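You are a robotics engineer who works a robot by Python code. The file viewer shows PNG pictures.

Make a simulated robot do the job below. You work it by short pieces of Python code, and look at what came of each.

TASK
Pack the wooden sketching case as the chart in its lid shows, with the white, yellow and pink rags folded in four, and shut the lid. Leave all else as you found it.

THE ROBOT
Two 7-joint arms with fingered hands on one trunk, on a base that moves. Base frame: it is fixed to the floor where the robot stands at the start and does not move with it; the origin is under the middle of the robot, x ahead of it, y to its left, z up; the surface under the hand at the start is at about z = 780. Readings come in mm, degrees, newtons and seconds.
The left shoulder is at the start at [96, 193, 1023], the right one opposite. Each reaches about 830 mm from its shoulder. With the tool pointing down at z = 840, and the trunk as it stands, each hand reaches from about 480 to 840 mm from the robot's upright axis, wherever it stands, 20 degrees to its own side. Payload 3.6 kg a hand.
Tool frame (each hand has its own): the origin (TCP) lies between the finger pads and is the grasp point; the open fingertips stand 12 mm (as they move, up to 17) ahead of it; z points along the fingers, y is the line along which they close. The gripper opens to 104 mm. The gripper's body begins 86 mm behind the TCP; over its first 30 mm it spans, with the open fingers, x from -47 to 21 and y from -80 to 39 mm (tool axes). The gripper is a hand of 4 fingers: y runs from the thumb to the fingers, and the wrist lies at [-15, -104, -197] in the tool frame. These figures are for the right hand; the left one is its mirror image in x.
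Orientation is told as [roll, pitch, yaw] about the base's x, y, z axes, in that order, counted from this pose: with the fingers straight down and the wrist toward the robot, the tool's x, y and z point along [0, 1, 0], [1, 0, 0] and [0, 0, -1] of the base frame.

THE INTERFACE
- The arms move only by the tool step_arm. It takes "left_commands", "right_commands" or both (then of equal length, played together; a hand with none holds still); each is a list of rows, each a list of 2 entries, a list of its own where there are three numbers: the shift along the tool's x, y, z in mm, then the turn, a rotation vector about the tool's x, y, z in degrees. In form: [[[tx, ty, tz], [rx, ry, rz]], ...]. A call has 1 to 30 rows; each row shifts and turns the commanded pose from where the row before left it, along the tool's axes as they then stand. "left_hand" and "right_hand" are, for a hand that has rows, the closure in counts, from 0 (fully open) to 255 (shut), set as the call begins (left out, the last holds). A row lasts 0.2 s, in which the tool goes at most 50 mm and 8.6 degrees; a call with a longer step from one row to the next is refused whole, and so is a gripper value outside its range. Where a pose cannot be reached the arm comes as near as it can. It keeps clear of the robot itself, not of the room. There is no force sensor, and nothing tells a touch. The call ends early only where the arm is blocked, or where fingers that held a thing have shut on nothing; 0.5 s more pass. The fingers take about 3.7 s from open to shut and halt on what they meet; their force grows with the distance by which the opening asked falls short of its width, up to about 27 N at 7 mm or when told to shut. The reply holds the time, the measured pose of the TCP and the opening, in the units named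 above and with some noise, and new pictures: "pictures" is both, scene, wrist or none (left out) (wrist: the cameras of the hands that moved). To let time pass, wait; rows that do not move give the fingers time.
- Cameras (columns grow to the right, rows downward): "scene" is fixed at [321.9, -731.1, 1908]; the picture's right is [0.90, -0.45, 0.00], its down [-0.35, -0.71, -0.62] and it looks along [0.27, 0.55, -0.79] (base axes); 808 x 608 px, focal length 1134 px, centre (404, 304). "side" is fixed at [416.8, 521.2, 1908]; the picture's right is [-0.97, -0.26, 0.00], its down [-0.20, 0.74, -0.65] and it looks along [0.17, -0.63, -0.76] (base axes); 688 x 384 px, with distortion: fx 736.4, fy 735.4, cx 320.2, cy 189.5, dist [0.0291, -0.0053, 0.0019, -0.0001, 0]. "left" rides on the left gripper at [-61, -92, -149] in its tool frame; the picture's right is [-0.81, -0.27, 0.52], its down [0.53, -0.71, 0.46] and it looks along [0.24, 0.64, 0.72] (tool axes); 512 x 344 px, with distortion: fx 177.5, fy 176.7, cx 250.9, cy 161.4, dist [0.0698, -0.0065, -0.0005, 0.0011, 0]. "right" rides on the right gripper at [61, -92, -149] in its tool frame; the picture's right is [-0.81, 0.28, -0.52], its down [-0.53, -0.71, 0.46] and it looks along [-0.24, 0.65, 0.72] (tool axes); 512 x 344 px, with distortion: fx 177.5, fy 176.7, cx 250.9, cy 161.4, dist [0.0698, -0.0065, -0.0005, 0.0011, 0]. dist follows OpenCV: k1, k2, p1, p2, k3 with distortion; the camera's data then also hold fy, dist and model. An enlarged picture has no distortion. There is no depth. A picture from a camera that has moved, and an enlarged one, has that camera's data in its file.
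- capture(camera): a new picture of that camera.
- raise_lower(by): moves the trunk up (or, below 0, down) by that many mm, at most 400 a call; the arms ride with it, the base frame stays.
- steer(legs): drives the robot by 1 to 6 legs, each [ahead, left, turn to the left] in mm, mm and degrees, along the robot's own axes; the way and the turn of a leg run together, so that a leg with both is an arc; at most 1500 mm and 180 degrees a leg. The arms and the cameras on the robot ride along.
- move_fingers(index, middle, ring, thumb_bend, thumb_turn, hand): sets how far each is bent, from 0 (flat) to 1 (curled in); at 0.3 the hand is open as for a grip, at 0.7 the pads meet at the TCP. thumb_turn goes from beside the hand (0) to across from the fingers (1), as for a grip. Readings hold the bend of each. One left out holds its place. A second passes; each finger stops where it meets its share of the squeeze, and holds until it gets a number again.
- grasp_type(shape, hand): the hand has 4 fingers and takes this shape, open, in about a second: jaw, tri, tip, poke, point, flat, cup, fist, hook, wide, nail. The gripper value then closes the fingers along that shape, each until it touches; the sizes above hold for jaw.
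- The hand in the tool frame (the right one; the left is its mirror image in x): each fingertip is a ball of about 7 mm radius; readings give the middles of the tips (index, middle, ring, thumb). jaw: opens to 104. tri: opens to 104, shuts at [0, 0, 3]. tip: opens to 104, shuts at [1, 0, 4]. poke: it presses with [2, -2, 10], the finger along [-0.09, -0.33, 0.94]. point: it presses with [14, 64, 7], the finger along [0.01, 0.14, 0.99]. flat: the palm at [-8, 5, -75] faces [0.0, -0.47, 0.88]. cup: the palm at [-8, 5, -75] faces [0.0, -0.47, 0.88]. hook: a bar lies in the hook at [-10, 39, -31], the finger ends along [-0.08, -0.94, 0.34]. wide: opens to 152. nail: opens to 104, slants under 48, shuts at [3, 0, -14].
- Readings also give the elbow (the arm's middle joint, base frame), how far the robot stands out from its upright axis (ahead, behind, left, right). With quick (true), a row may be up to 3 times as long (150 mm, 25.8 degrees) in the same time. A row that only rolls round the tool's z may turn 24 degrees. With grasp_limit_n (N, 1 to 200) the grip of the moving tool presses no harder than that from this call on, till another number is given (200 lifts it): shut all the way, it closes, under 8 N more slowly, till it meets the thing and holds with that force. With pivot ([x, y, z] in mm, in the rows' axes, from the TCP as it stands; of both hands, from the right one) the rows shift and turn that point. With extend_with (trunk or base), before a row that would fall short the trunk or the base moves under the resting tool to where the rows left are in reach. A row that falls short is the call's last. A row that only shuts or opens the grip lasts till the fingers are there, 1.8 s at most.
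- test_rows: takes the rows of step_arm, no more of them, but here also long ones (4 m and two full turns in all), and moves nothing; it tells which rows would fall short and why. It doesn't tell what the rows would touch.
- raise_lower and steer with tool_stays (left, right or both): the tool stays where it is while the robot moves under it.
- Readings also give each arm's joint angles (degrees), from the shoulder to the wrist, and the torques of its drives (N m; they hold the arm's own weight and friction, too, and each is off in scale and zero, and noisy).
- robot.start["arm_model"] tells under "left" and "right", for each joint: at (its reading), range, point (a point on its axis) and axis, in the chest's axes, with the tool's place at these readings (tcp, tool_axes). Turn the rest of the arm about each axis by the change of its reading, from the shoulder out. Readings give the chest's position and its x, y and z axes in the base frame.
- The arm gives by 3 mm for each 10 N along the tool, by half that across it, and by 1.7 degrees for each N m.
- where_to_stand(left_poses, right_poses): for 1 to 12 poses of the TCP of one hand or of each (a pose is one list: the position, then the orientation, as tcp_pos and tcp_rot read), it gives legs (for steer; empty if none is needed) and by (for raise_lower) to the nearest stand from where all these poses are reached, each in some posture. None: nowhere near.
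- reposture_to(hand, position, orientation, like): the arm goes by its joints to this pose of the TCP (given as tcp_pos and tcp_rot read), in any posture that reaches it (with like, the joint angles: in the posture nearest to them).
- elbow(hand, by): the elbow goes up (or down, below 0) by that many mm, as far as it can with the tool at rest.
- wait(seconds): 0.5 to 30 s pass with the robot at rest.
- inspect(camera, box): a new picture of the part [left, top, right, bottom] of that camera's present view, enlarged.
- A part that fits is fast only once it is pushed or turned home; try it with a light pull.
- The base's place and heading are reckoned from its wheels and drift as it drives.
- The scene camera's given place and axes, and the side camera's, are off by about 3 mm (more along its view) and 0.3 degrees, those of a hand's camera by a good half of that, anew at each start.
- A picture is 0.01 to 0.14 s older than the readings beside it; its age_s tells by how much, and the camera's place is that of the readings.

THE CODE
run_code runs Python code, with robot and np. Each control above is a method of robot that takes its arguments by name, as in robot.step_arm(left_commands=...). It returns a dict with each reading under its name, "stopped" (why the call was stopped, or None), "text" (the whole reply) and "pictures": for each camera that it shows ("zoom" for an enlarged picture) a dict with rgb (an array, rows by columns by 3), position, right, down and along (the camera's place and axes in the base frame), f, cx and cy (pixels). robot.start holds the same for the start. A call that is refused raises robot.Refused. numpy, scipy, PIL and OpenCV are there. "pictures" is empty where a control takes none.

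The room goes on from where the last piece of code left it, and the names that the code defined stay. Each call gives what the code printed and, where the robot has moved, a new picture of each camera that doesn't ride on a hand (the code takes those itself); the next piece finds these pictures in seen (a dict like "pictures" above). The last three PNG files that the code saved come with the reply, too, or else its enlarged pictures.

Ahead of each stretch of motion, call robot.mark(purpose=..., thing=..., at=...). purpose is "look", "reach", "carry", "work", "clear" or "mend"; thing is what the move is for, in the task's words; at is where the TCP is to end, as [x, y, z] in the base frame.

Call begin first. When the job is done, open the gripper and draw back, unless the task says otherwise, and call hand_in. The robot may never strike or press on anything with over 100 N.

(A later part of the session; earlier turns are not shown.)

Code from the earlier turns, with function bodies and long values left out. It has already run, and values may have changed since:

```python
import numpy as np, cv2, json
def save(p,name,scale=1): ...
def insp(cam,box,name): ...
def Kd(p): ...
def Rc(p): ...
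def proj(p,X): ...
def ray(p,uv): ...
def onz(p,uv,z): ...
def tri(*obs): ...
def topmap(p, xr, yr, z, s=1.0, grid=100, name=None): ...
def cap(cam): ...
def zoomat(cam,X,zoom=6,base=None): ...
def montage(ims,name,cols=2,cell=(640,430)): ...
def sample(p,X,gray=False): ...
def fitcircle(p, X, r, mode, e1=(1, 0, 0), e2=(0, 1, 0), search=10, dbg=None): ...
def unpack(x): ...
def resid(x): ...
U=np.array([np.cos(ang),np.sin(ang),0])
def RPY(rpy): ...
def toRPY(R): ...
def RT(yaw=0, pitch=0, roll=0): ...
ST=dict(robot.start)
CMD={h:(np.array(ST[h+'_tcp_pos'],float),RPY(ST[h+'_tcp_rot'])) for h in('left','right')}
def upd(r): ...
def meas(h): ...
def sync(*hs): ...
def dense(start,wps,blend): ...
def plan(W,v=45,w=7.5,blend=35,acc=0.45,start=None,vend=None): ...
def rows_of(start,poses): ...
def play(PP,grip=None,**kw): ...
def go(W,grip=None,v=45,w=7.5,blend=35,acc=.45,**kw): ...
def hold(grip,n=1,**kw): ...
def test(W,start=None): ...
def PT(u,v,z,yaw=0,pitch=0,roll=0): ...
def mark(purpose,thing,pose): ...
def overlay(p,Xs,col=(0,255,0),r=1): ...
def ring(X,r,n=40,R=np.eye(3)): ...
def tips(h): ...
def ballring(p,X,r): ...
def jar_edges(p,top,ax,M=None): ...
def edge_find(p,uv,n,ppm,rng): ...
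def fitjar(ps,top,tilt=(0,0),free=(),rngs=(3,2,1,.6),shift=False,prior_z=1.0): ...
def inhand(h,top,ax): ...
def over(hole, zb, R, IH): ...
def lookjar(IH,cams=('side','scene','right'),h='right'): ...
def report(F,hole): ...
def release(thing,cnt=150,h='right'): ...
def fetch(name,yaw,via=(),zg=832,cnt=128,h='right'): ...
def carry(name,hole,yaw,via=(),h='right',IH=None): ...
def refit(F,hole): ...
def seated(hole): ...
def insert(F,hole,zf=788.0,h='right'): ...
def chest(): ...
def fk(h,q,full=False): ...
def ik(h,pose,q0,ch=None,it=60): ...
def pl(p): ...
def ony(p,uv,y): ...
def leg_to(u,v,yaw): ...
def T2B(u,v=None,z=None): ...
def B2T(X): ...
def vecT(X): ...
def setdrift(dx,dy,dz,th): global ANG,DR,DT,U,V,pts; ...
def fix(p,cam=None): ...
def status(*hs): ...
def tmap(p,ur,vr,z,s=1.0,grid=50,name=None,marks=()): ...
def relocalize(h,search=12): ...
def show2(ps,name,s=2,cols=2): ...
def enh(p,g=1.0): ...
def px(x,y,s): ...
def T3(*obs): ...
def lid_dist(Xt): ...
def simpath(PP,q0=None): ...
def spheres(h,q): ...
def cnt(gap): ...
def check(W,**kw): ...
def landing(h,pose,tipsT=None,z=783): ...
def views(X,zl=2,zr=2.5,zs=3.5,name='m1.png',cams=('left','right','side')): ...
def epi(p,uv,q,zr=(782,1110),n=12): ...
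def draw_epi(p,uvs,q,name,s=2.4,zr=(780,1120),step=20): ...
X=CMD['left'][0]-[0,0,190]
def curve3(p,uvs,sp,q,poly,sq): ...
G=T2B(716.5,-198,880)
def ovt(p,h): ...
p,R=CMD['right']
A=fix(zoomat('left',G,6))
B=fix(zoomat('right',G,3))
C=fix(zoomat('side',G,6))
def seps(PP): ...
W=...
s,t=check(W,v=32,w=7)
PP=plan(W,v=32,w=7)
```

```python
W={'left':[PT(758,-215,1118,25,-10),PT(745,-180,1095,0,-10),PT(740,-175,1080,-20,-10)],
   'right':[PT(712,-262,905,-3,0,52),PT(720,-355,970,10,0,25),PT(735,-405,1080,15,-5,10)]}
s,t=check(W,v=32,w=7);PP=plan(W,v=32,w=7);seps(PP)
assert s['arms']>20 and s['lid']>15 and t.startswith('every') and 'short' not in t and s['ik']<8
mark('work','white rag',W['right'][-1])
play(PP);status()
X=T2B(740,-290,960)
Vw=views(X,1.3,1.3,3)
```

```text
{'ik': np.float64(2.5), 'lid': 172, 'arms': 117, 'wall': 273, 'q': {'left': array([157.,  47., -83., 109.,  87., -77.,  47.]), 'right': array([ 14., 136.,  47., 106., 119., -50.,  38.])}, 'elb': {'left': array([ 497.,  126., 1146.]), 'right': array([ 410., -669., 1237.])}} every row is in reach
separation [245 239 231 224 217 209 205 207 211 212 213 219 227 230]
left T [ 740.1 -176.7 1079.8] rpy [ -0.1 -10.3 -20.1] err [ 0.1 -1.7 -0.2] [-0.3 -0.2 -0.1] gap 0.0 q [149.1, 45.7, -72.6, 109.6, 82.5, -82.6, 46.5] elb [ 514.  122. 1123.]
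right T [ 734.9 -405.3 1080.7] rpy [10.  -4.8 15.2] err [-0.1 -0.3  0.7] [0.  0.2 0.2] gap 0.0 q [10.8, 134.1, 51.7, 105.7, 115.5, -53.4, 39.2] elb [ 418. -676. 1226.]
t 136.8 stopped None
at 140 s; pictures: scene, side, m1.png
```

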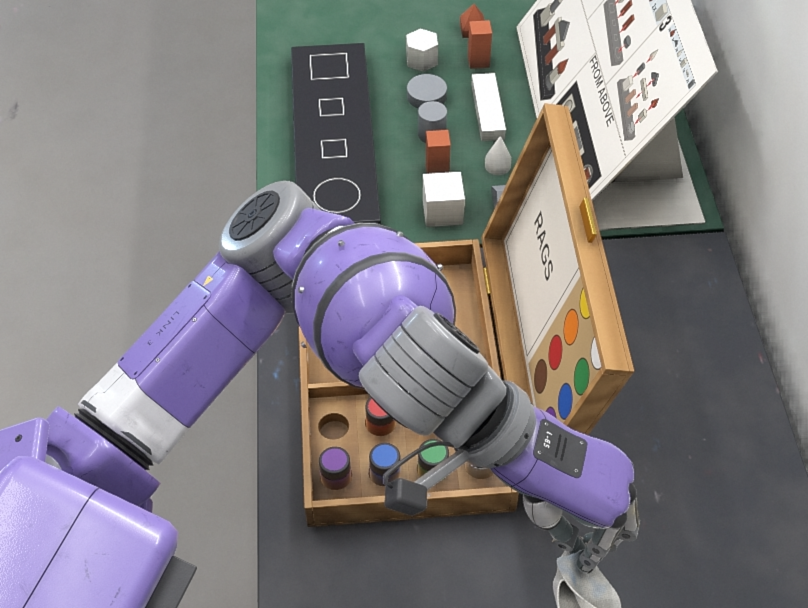

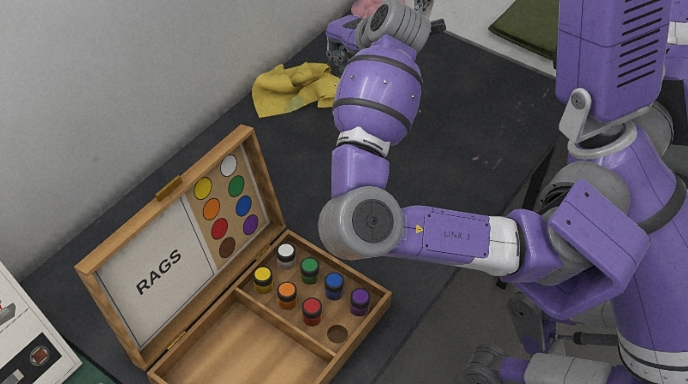

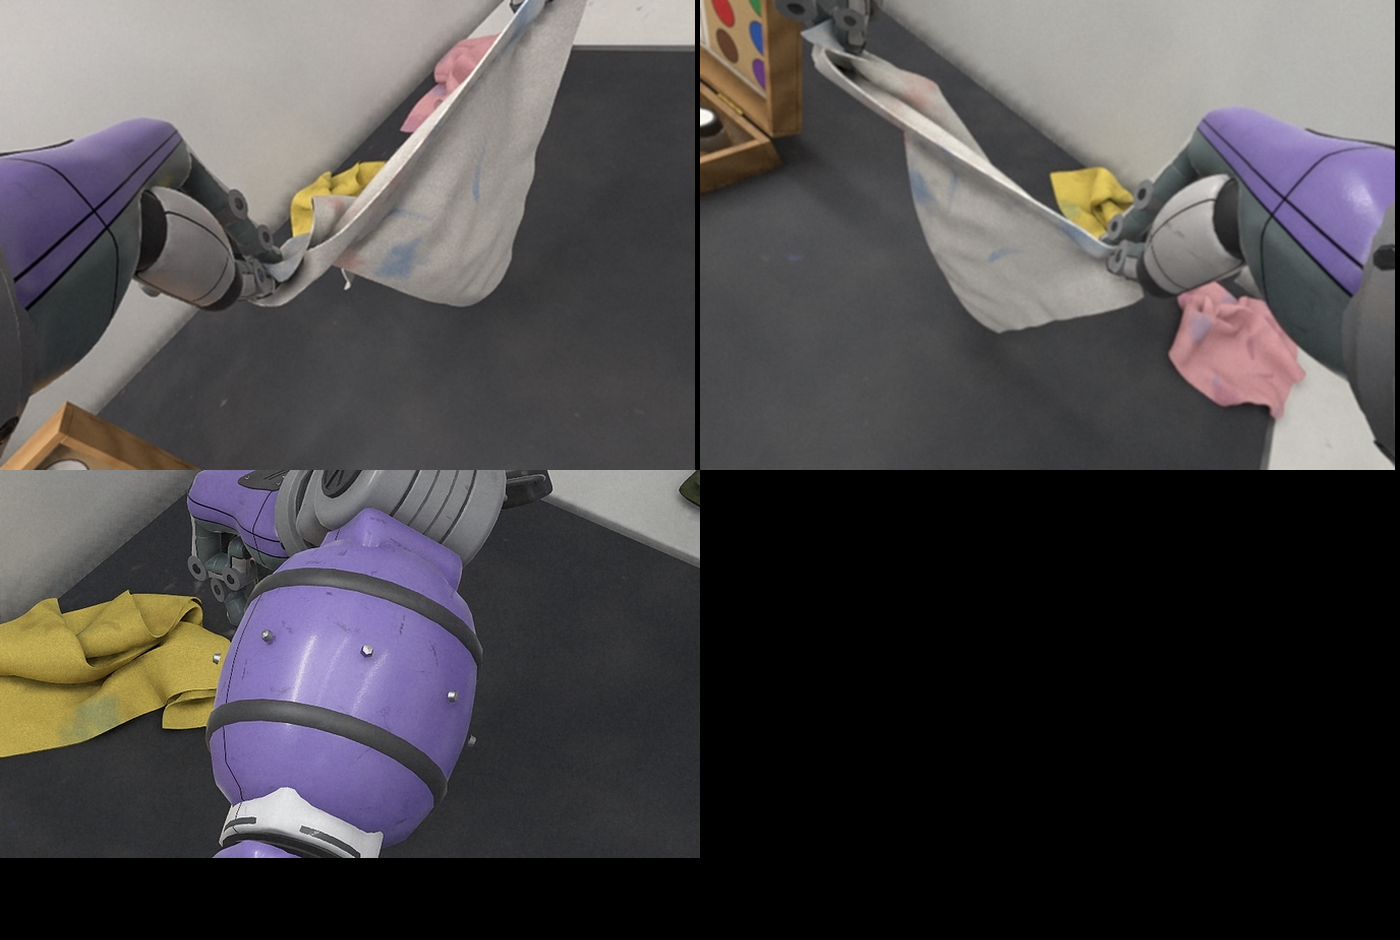

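```python
W={'left':[PT(735,-195,985,-15,0,-15)],'right':[PT(745,-345,1150,10,-10,0)]}
s,t=check(W,v=35,w=7);PP=plan(W,v=35);seps(PP);assert s['arms']>15 and s['lid']>15 and t.startswith('every') and 'short' not in t
mark('work','white rag',W['right'][-1])
play(PP)
mark('clear','white rag',T2B(725,-160,925))
hold({'left':cnt(30)})
W={'left':[PT(725,-165,935,-5,0,-45)]};s,t=check(W);assert s['arms']>15 and s['lid']>15 and t.startswith('every')
go(W,{'left':cnt(32)},v=25,w=6);status()
X=T2B(745,-345,930)
A=fix(zoomat('left',X,1.3));B=fix(zoomat('right',X+[0,0,50],2.2));C=fix(zoomat('side',X,3.5))
save(enh(A),'m1.png',2.4);save(enh(B),'m2.png',2.4);save(C,'m3.png',1.5)
```

```text
{'ik': 0, 'lid': 141, 'arms': 130, 'wall': 278, 'q': {'left': array([137.,  49., -75., 112.,  85., -75.,  56.]), 'right': array([ -5., 145.,  84.,  97.,  94., -79.,  54.])}, 'elb': {'left': array([ 519.,  134., 1074.]), 'right': array([ 484., -623., 1225.])}} every row is in reach
separation [224 211 208 218 223]
{'ik': 0, 'lid': 81, 'arms': 140, 'wall': 278, 'q': {'left': array([120.,  69., -74., 121.,  89., -44.,  64.])}, 'elb': {'left': array([ 435.,  198., 1015.])}} every row is in reach
left T [ 725.6 -165.3  934.8] rpy [-45.1  -0.2  -5. ] err [ 0.6 -0.3 -0.2] [-0.2 -0.1 -0. ] gap 33.5 q [118.3, 68.8, -72.3, 121.0, 88.2, -44.3, 63.9] elb [ 436.  198. 1012.]
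right T [ 745.5 -345.9 1150. ] rpy [  0.  -10.1  10.2] err [ 0.5 -0.9  0. ] [-0.  -0.1  0.2] gap 0.0 q [4.1, 146.5, 71.5, 96.6, 101.4, -70.3, 52.9] elb [ 457. -617. 1250.]
t 145.4 stopped None
at 146 s; pictures: scene, side, m1.png, m2.png, m3.png
```

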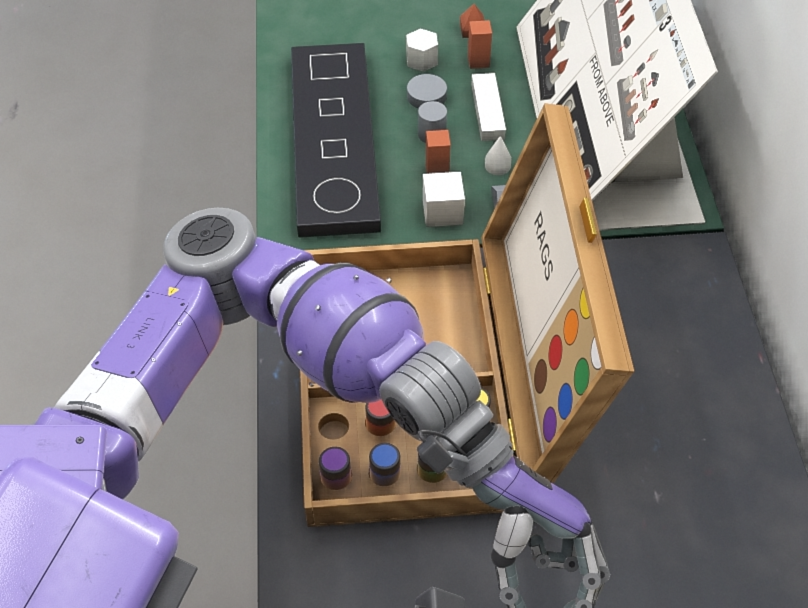

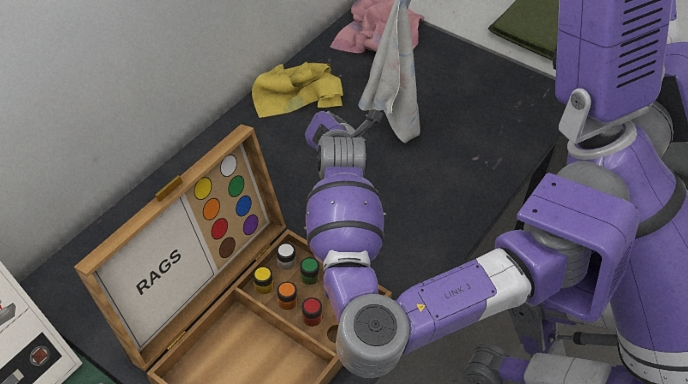

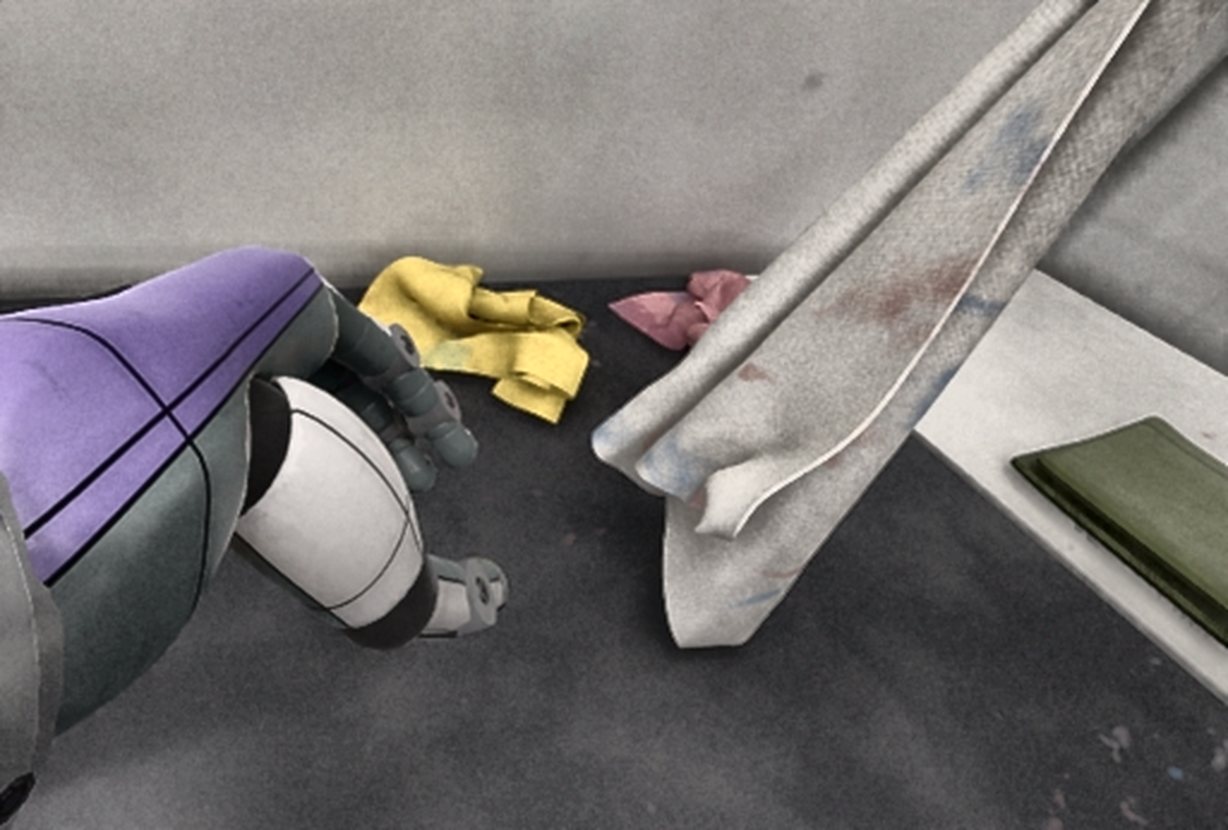

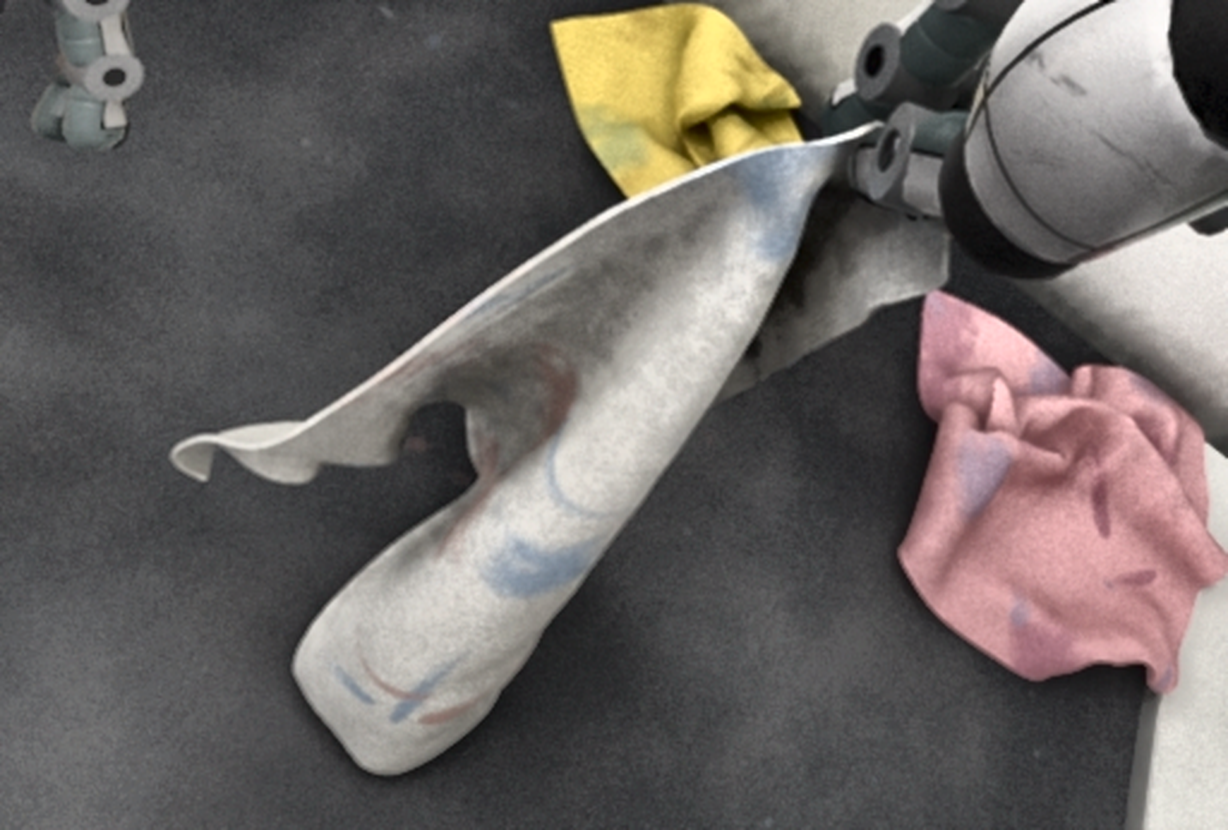

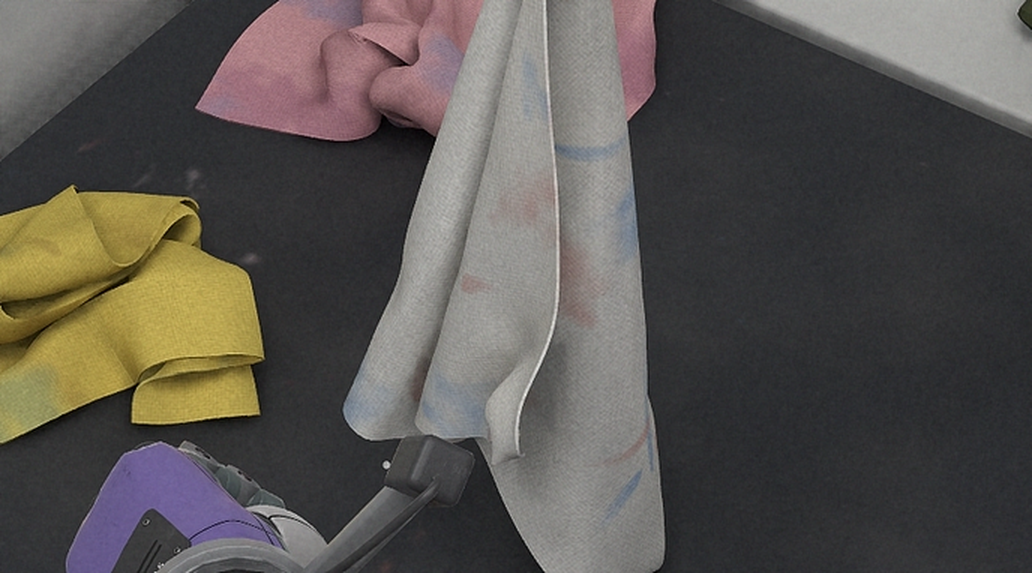

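```python
C4=T3((A,px(737,537,2.4)),(B,px(205,480,2.4)),(C,px(520,457,1.5)))
T3((A,px(683,645,2.4)),(B,px(296,668,2.4)))
A=fix(zoomat('left',C4+[0,0,20],6));B=fix(zoomat('right',C4+[0,0,20],6));C=fix(zoomat('side',C4+[0,0,20],6))
save(enh(A),'m1.png',2);save(enh(B),'m2.png',2);save(enh(C),'m3.png',1.5)
```

```text
[ 697.9 -269.6  925.8] [2.0, 0.4, 2.3]
[ 695.6 -327.6  799.2] [0.5, 0.5]
at 146 s; pictures: m1.png, m2.png, m3.png
```

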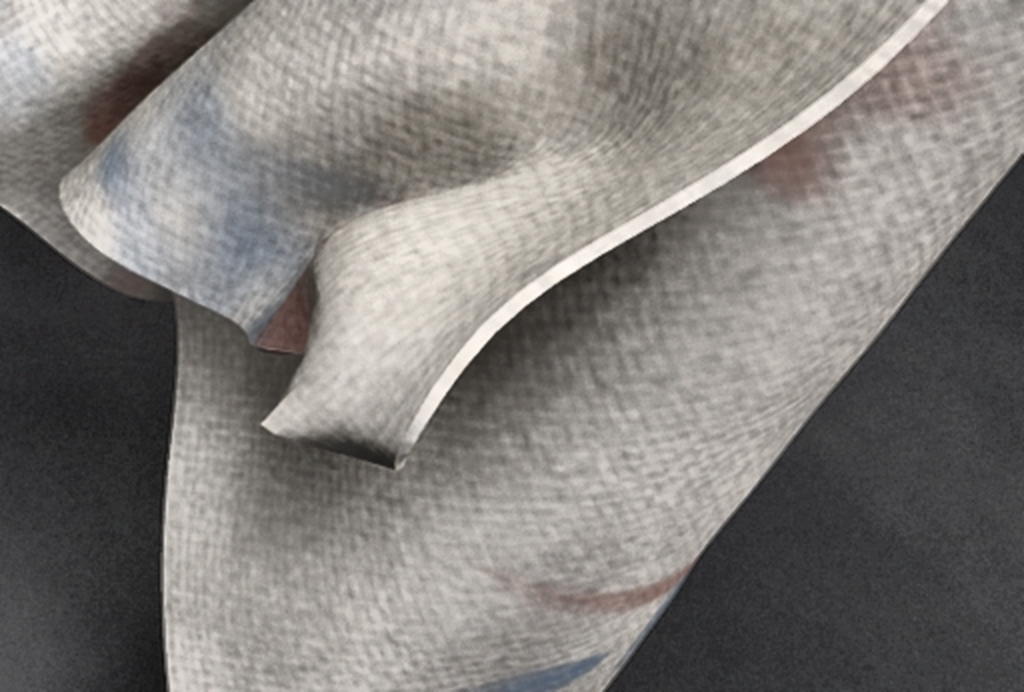

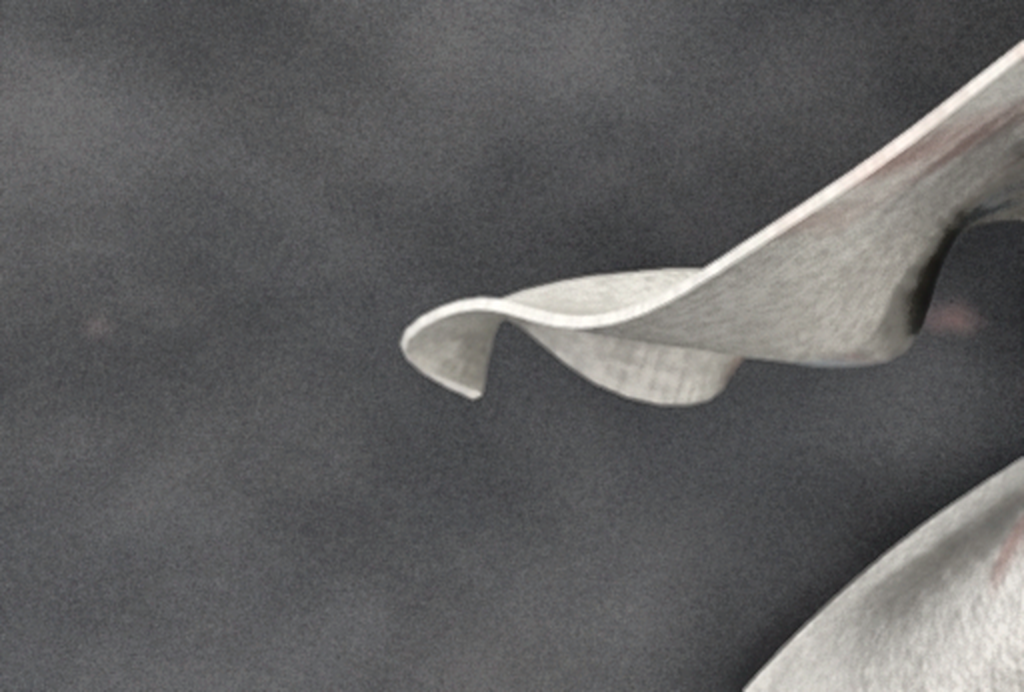

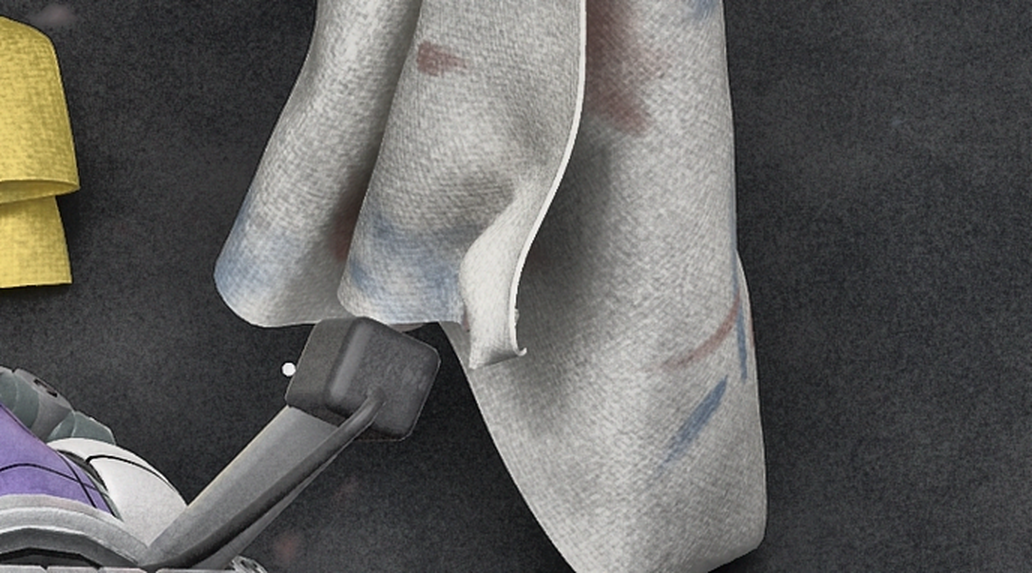

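```python
T3((A,px(403,463,2)),(B,px(403,345,2)),(C,px(520,352,1.5)))
T3((A,px(263,425,2)),(C,px(472,367,1.5)))
T3((B,px(478,397,2)),(C,px(518,313,1.5)))
print('edge');e=curve3(C,[(512,320),(517,280),(530,240),(552,195),(572,145),(582,80),(583,10)],1.5,B,[(403,345),(430,317),(470,302),(510,307),(560,321),(610,322),(660,300),(710,268),(800,208),(900,138),(1020,45)],2)
print('edge2');e2=curve3(C,[(512,320),(517,280),(530,240),(552,195),(572,145),(582,80)],1.5,A,[(405,460),(425,410),(465,355),(520,300),(600,248),(700,192),(800,125),(880,60),(940,5)],2)
print('bottom');T3((A,px(250,340,2)),(C,px(440,323,1.5)));T3((A,px(62,200,2)),(C,px(338,295,1.5)));T3((A,px(320,245,2)),(C,px(463,262,1.5)))
```

```text
[ 695.4 -260.5  933.2] [0.4, 1.1, 1.0]
[ 711.1 -270.2  912.2] [0.1, 0.1]
[ 698.6 -270.3  934. ] [2.4, 2.4]
edge
(512, 320) [ 697.2 -260.9  941.1] 0.9
(517, 280) [ 698.4 -263.4  950.1] 0.6
(530, 240) [ 698.5 -267.3  958.6] 0.2
(552, 195) [ 695.4 -269.2  971.6] 0.2
(572, 145) [ 696.5 -277.4  979.1] 0.4
(582, 80) [ 699.  -283.2  991.6] 0.6
(583, 10) [ 702.6 -287.  1006.1] 1.1
edge2
(512, 320) [ 698.3 -262.7  939.1] 0.2
(517, 280) [ 700.  -266.2  947.1] 0.3
(530, 240) [ 699.8 -269.7  956.1] 0.3
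(552, 195) [ 698.9 -275.5  965.1] 0.2
(572, 145) [ 699.2 -282.3  974.1] 0.1
(582, 80) [ 702.8 -290.3  984.6] 12.6
bottom
[ 717.7 -267.6  921.6] [1.5, 1.5]
[ 783.4 -332.3  846. ] [0.5, 0.5]
[ 733.5 -301.8  906.7] [0.5, 0.5]
at 146 s; pictures: none, as the robot has not moved
```

```python
G=T2B(709,-279,941)
for yaw,roll in[(25,-68),(20,-65),(15,-60),(10,-55)]:
    Rg=RT(yaw,0,roll);tg=(G-Rg[:,2]*4,Rg);pre=(tg[0]-Rg[:,2]*55,Rg);W={'left':[pre,tg]};print(yaw,roll);s,t=check(W)
    if s['ik']<1 and t.startswith('every') and s['arms']>20: break
else: raise SystemExit
mark('reach','white rag',tg)
go(W,{'left':cnt(34)},v=[30,18],blend=20);status('left')
A=fix(zoomat('left',G,3));B=fix(zoomat('right',G,6));C=fix(zoomat('side',G,6))
montage([A,B,C],'m1.png',cell=(700,470))
```

```text
25 -68
{'ik': np.float64(22.9), 'lid': 85, 'arms': 192, 'wall': 293, 'q': {'left': array([ 98.,  47., -64., 142.,  17., -71., 140.])}, 'elb': {'left': array([507., 127., 922.])}} left hand would fall short: row 6 (row 6: joint 4 at its end (1 is at the shoulder); short by 24.0 mm and 8.0 degrees; another posture of the arm reaches the last pose; with extend_with the robot looks for a place from which the rows are in reach)
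20 -65
{'ik': np.float64(9.8), 'lid': 84, 'arms': 192, 'wall': 293, 'q': {'left': array([105.,  51., -70., 142.,  23., -65., 139.])}, 'elb': {'left': array([504., 143., 954.])}} left hand would fall short: row 6 (row 6: joint 4 at its end (1 is at the shoulder); short by 5.0 mm and 1.0 degrees; another posture of the arm reaches the last pose; with extend_with the robot looks for a place from which the rows are in reach)
15 -60
{'ik': 0, 'lid': 85, 'arms': 182, 'wall': 293, 'q': {'left': array([112.,  53., -72., 139.,  33., -60., 132.])}, 'elb': {'left': array([504., 149., 977.])}} every row is in reach
left T [ 707.8 -276.3  942.6] rpy [-60.   -0.1  15.2] err [-0.3 -0.7 -0.4] [-0.  -0.1  0.2] gap 35.1 q [112.1, 52.5, -72.7, 138.9, 33.2, -60.2, 132.5] elb [505. 148. 977.]
t 148.6 stopped None
at 149 s; pictures: scene, side, m1.png
```

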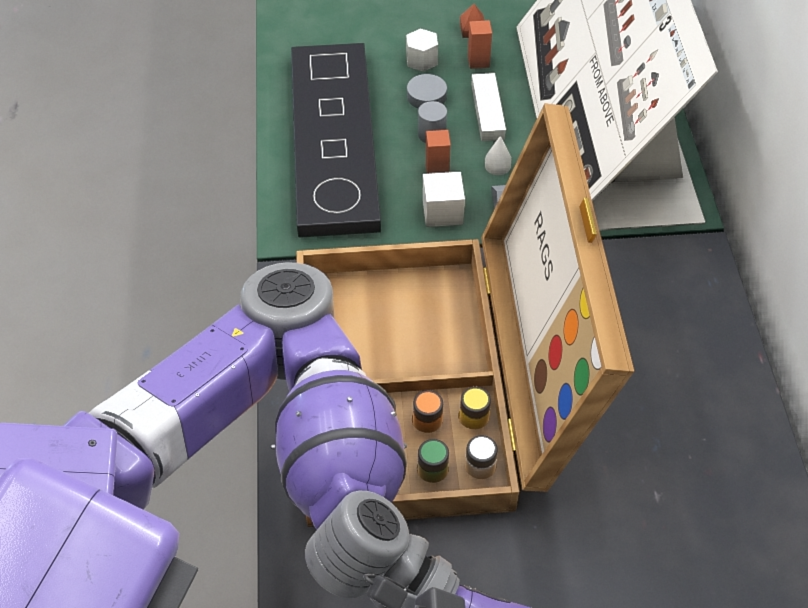

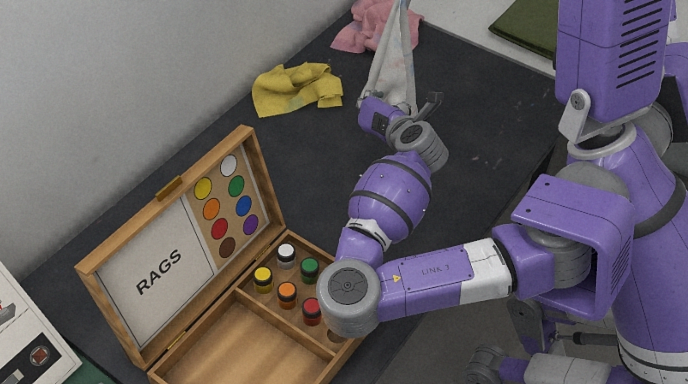

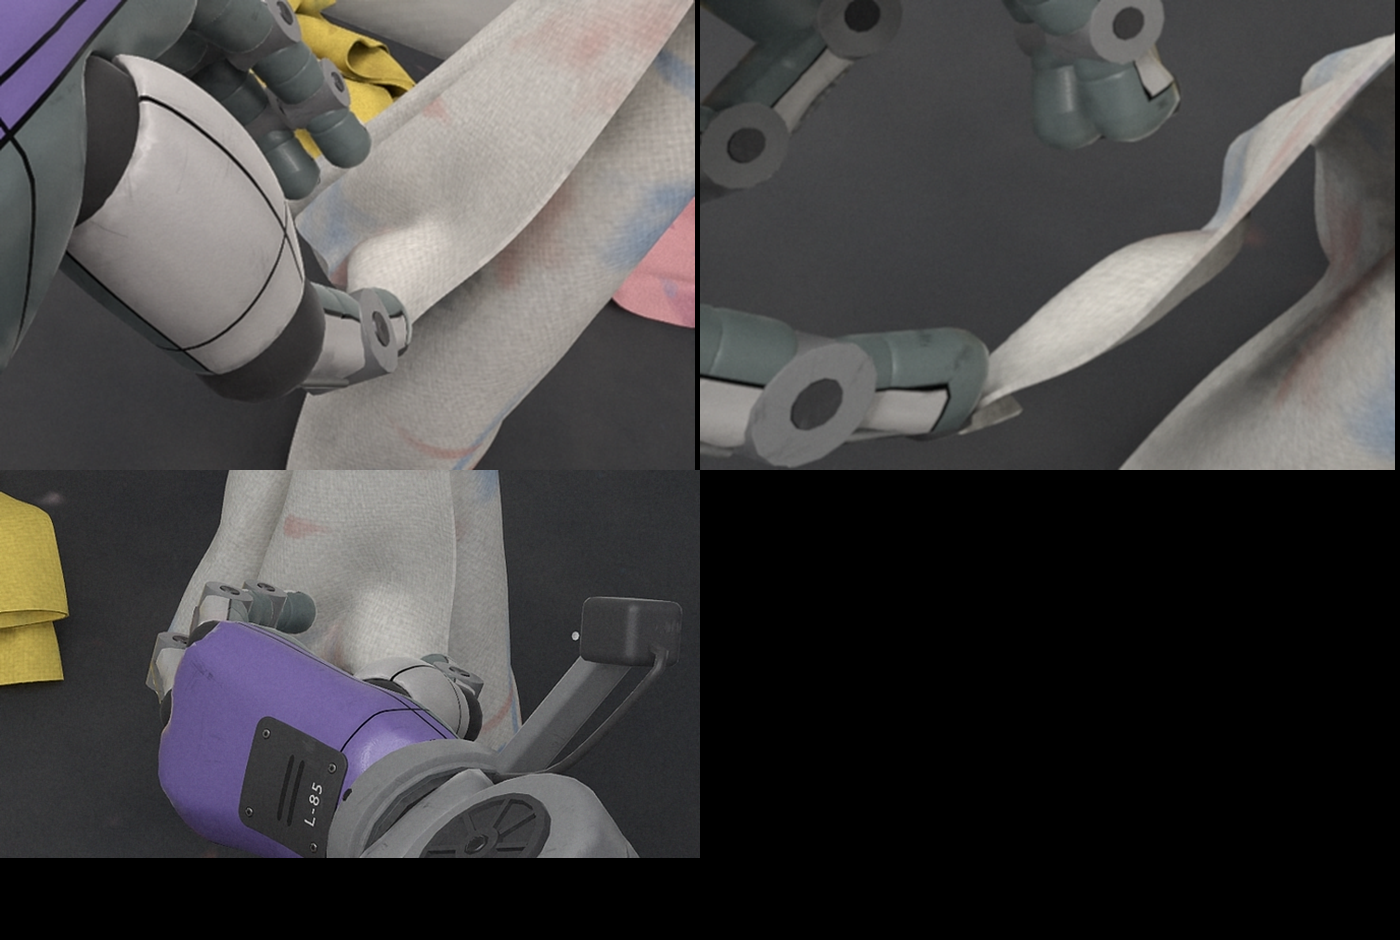

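```python
p,R=CMD['left'];tg=(p-R[:,1]*15+R[:,2]*0,R);mark('mend','white rag',tg)
W={'left':[(p-R[:,1]*15-R[:,2]*6,R),tg]};s,t=check(W,v=10)
go(W,v=10,blend=4);status('left')
A=fix(zoomat('left',G,3));B=fix(zoomat('right',G,6));C=fix(zoomat('side',G,6))
montage([A,B,C],'m1.png',cell=(700,470))
```

```text
{'ik': 0, 'lid': 169, 'arms': 182, 'wall': 323, 'q': {'left': array([112.,  52., -73., 142.,  32., -63., 134.])}, 'elb': {'left': array([506., 148., 977.])}} every row is in reach
left T [ 693.  -280.3  943. ] rpy [-60.    0.   15.2] err [-0.6 -0.8  0. ] [-0.   0.   0.2] gap 35.1 q [111.6, 52.0, -72.2, 141.8, 32.2, -63.1, 134.1] elb [506. 147. 975.]
t 150.4 stopped None
at 151 s; pictures: scene, side, m1.png
```

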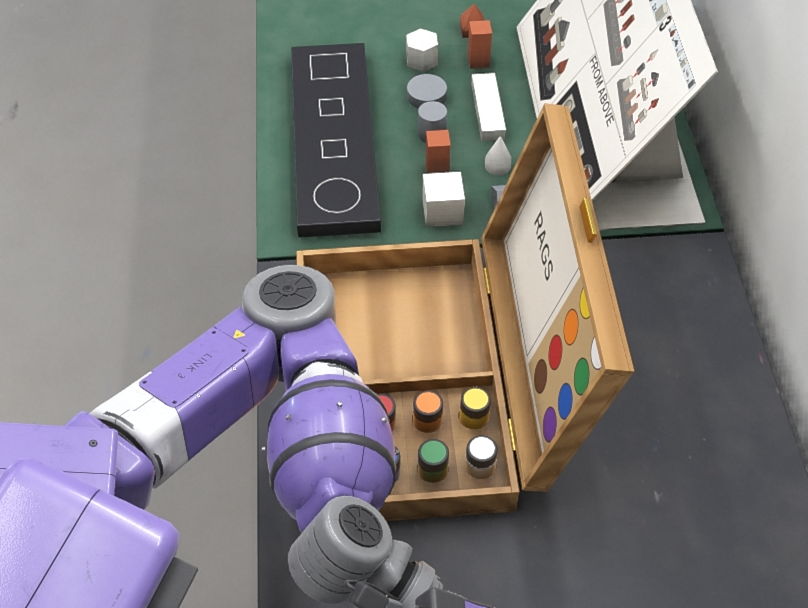

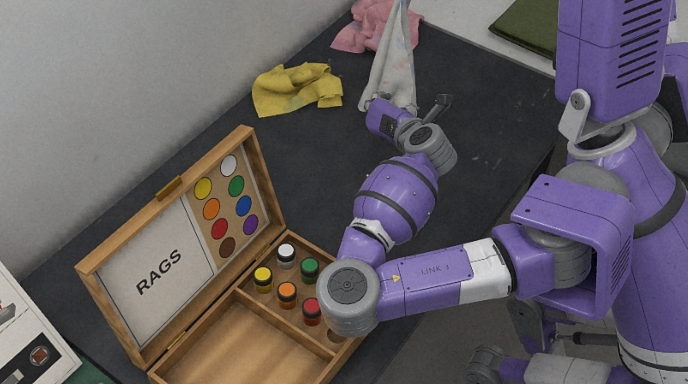

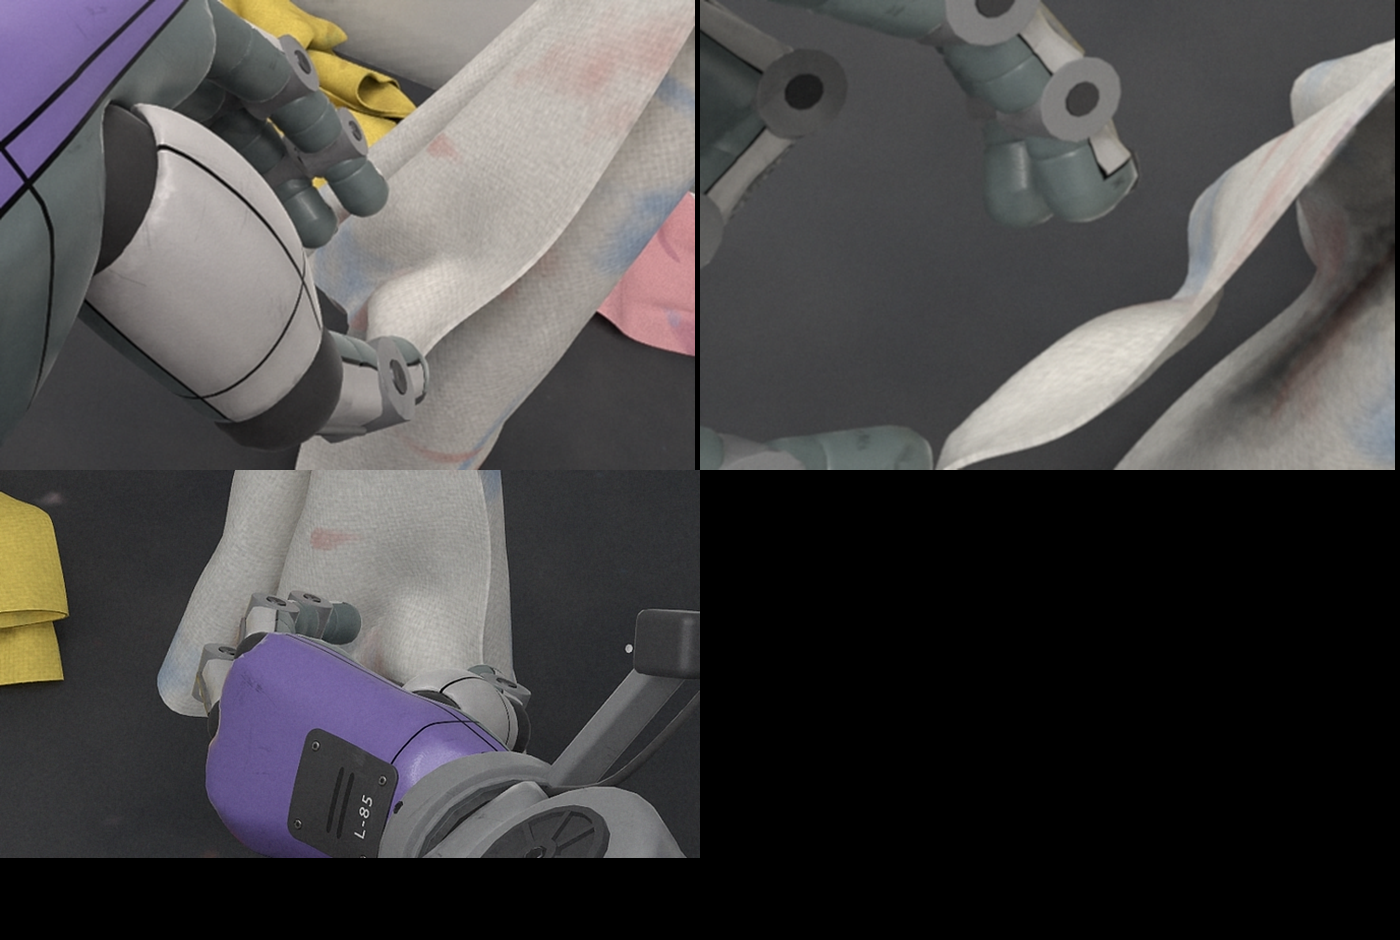

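```python
W={'right':[PT(765,-385,1160,-15,-10,0)],'left':[PT(715,-255,955,5,0,-60)]}
s,t=check(W,v=15,w=5);assert s['ik']<5 and t.startswith('every') and 'short' not in t
mark('mend','white rag',W['right'][0])
go(W,v=15,w=5);status()
X=T2B(750,-290,950)
A=fix(zoomat('left',X,3));B=fix(zoomat('right',X,4));C=fix(zoomat('side',X,6))
save(enh(A),'m1.png',2);save(enh(B),'m2.png',2);save(enh(C),'m3.png',1.5)
```

```text
{'ik': np.float64(29.1), 'lid': 156, 'arms': 189, 'wall': 267, 'q': {'right': array([ -16.,  145.,   99.,   93.,   78., -102.,   72.]), 'left': array([116.,  60., -74., 132.,  52., -42., 114.])}, 'elb': {'right': array([ 514., -623., 1191.]), 'left': array([476., 174., 996.])}} right hand would fall short: row 5, 6 (row 5: joint 2 at its end (1 is at the shoulder); short by 5.0 mm and 3.0 degrees; another posture of the arm reaches the last pose; with extend_with the robot looks for a place from which the rows are in reach)
Traceback (most recent call last):
  File "code61", line 3, in <module>
    s,t=check(W,v=15,w=5);assert s['ik']<5 and t.startswith('every') and 'short' not in t
                                 ^^^^^^^^^^^^^^^^^^^^^^^^^^^^^^^^^^^^^^^^^^^^^^^^^^^^^^^^
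AssertionError
at 151 s; pictures: scene, side
```

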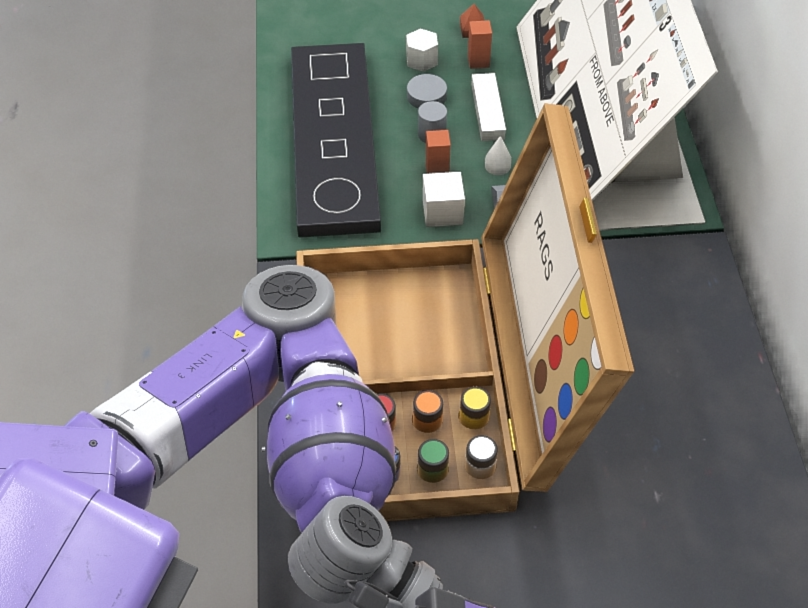

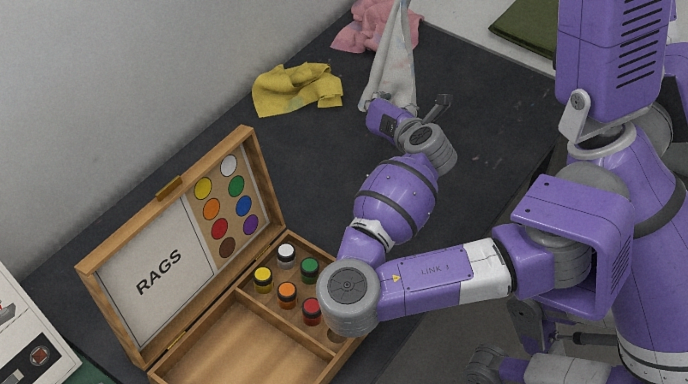

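```python
W={'right':[PT(770,-425,1150,-12,-10,0)],'left':[PT(738,-275,955,5,0,-60)]}
s,t=check(W,v=18,w=5);assert s['ik']<8 and t.startswith('every') and 'short' not in t
mark('mend','white rag',W['right'][0])
go(W,v=18,w=5);status()
X=T2B(755,-325,950)
A=fix(zoomat('left',X,3));B=fix(zoomat('right',X,4));C=fix(zoomat('side',X,6))
save(enh(A),'m1.png',2);save(enh(B),'m2.png',2);save(enh(C),'m3.png',1.5)
```

```text
{'ik': 0, 'lid': 134, 'arms': 189, 'wall': 259, 'q': {'right': array([ -1., 143.,  76.,  93.,  89., -87.,  65.]), 'left': array([117.,  54., -74., 127.,  51., -43., 113.])}, 'elb': {'right': array([ 471., -631., 1229.]), 'left': array([501., 154., 994.])}} every row is in reach
left T [ 738.1 -275.8  954.9] rpy [-59.9   0.    5.2] err [ 0.1 -0.8 -0.1] [ 0.1 -0.   0.2] gap 35.1 q [116.8, 54.0, -74.8, 126.9, 50.1, -42.9, 114.0] elb [502. 153. 995.]
right T [ 770.2 -425.9 1149.6] rpy [ -0.3 -10.1 -11.8] err [ 0.2 -0.9 -0.4] [-0.3  0.1  0.1] gap 0.0 q [4.6, 145.0, 67.7, 93.6, 93.5, -81.4, 64.7] elb [ 454. -624. 1246.]
t 152.6 stopped None
at 155 s; pictures: scene, side, m1.png, m2.png, m3.png
```

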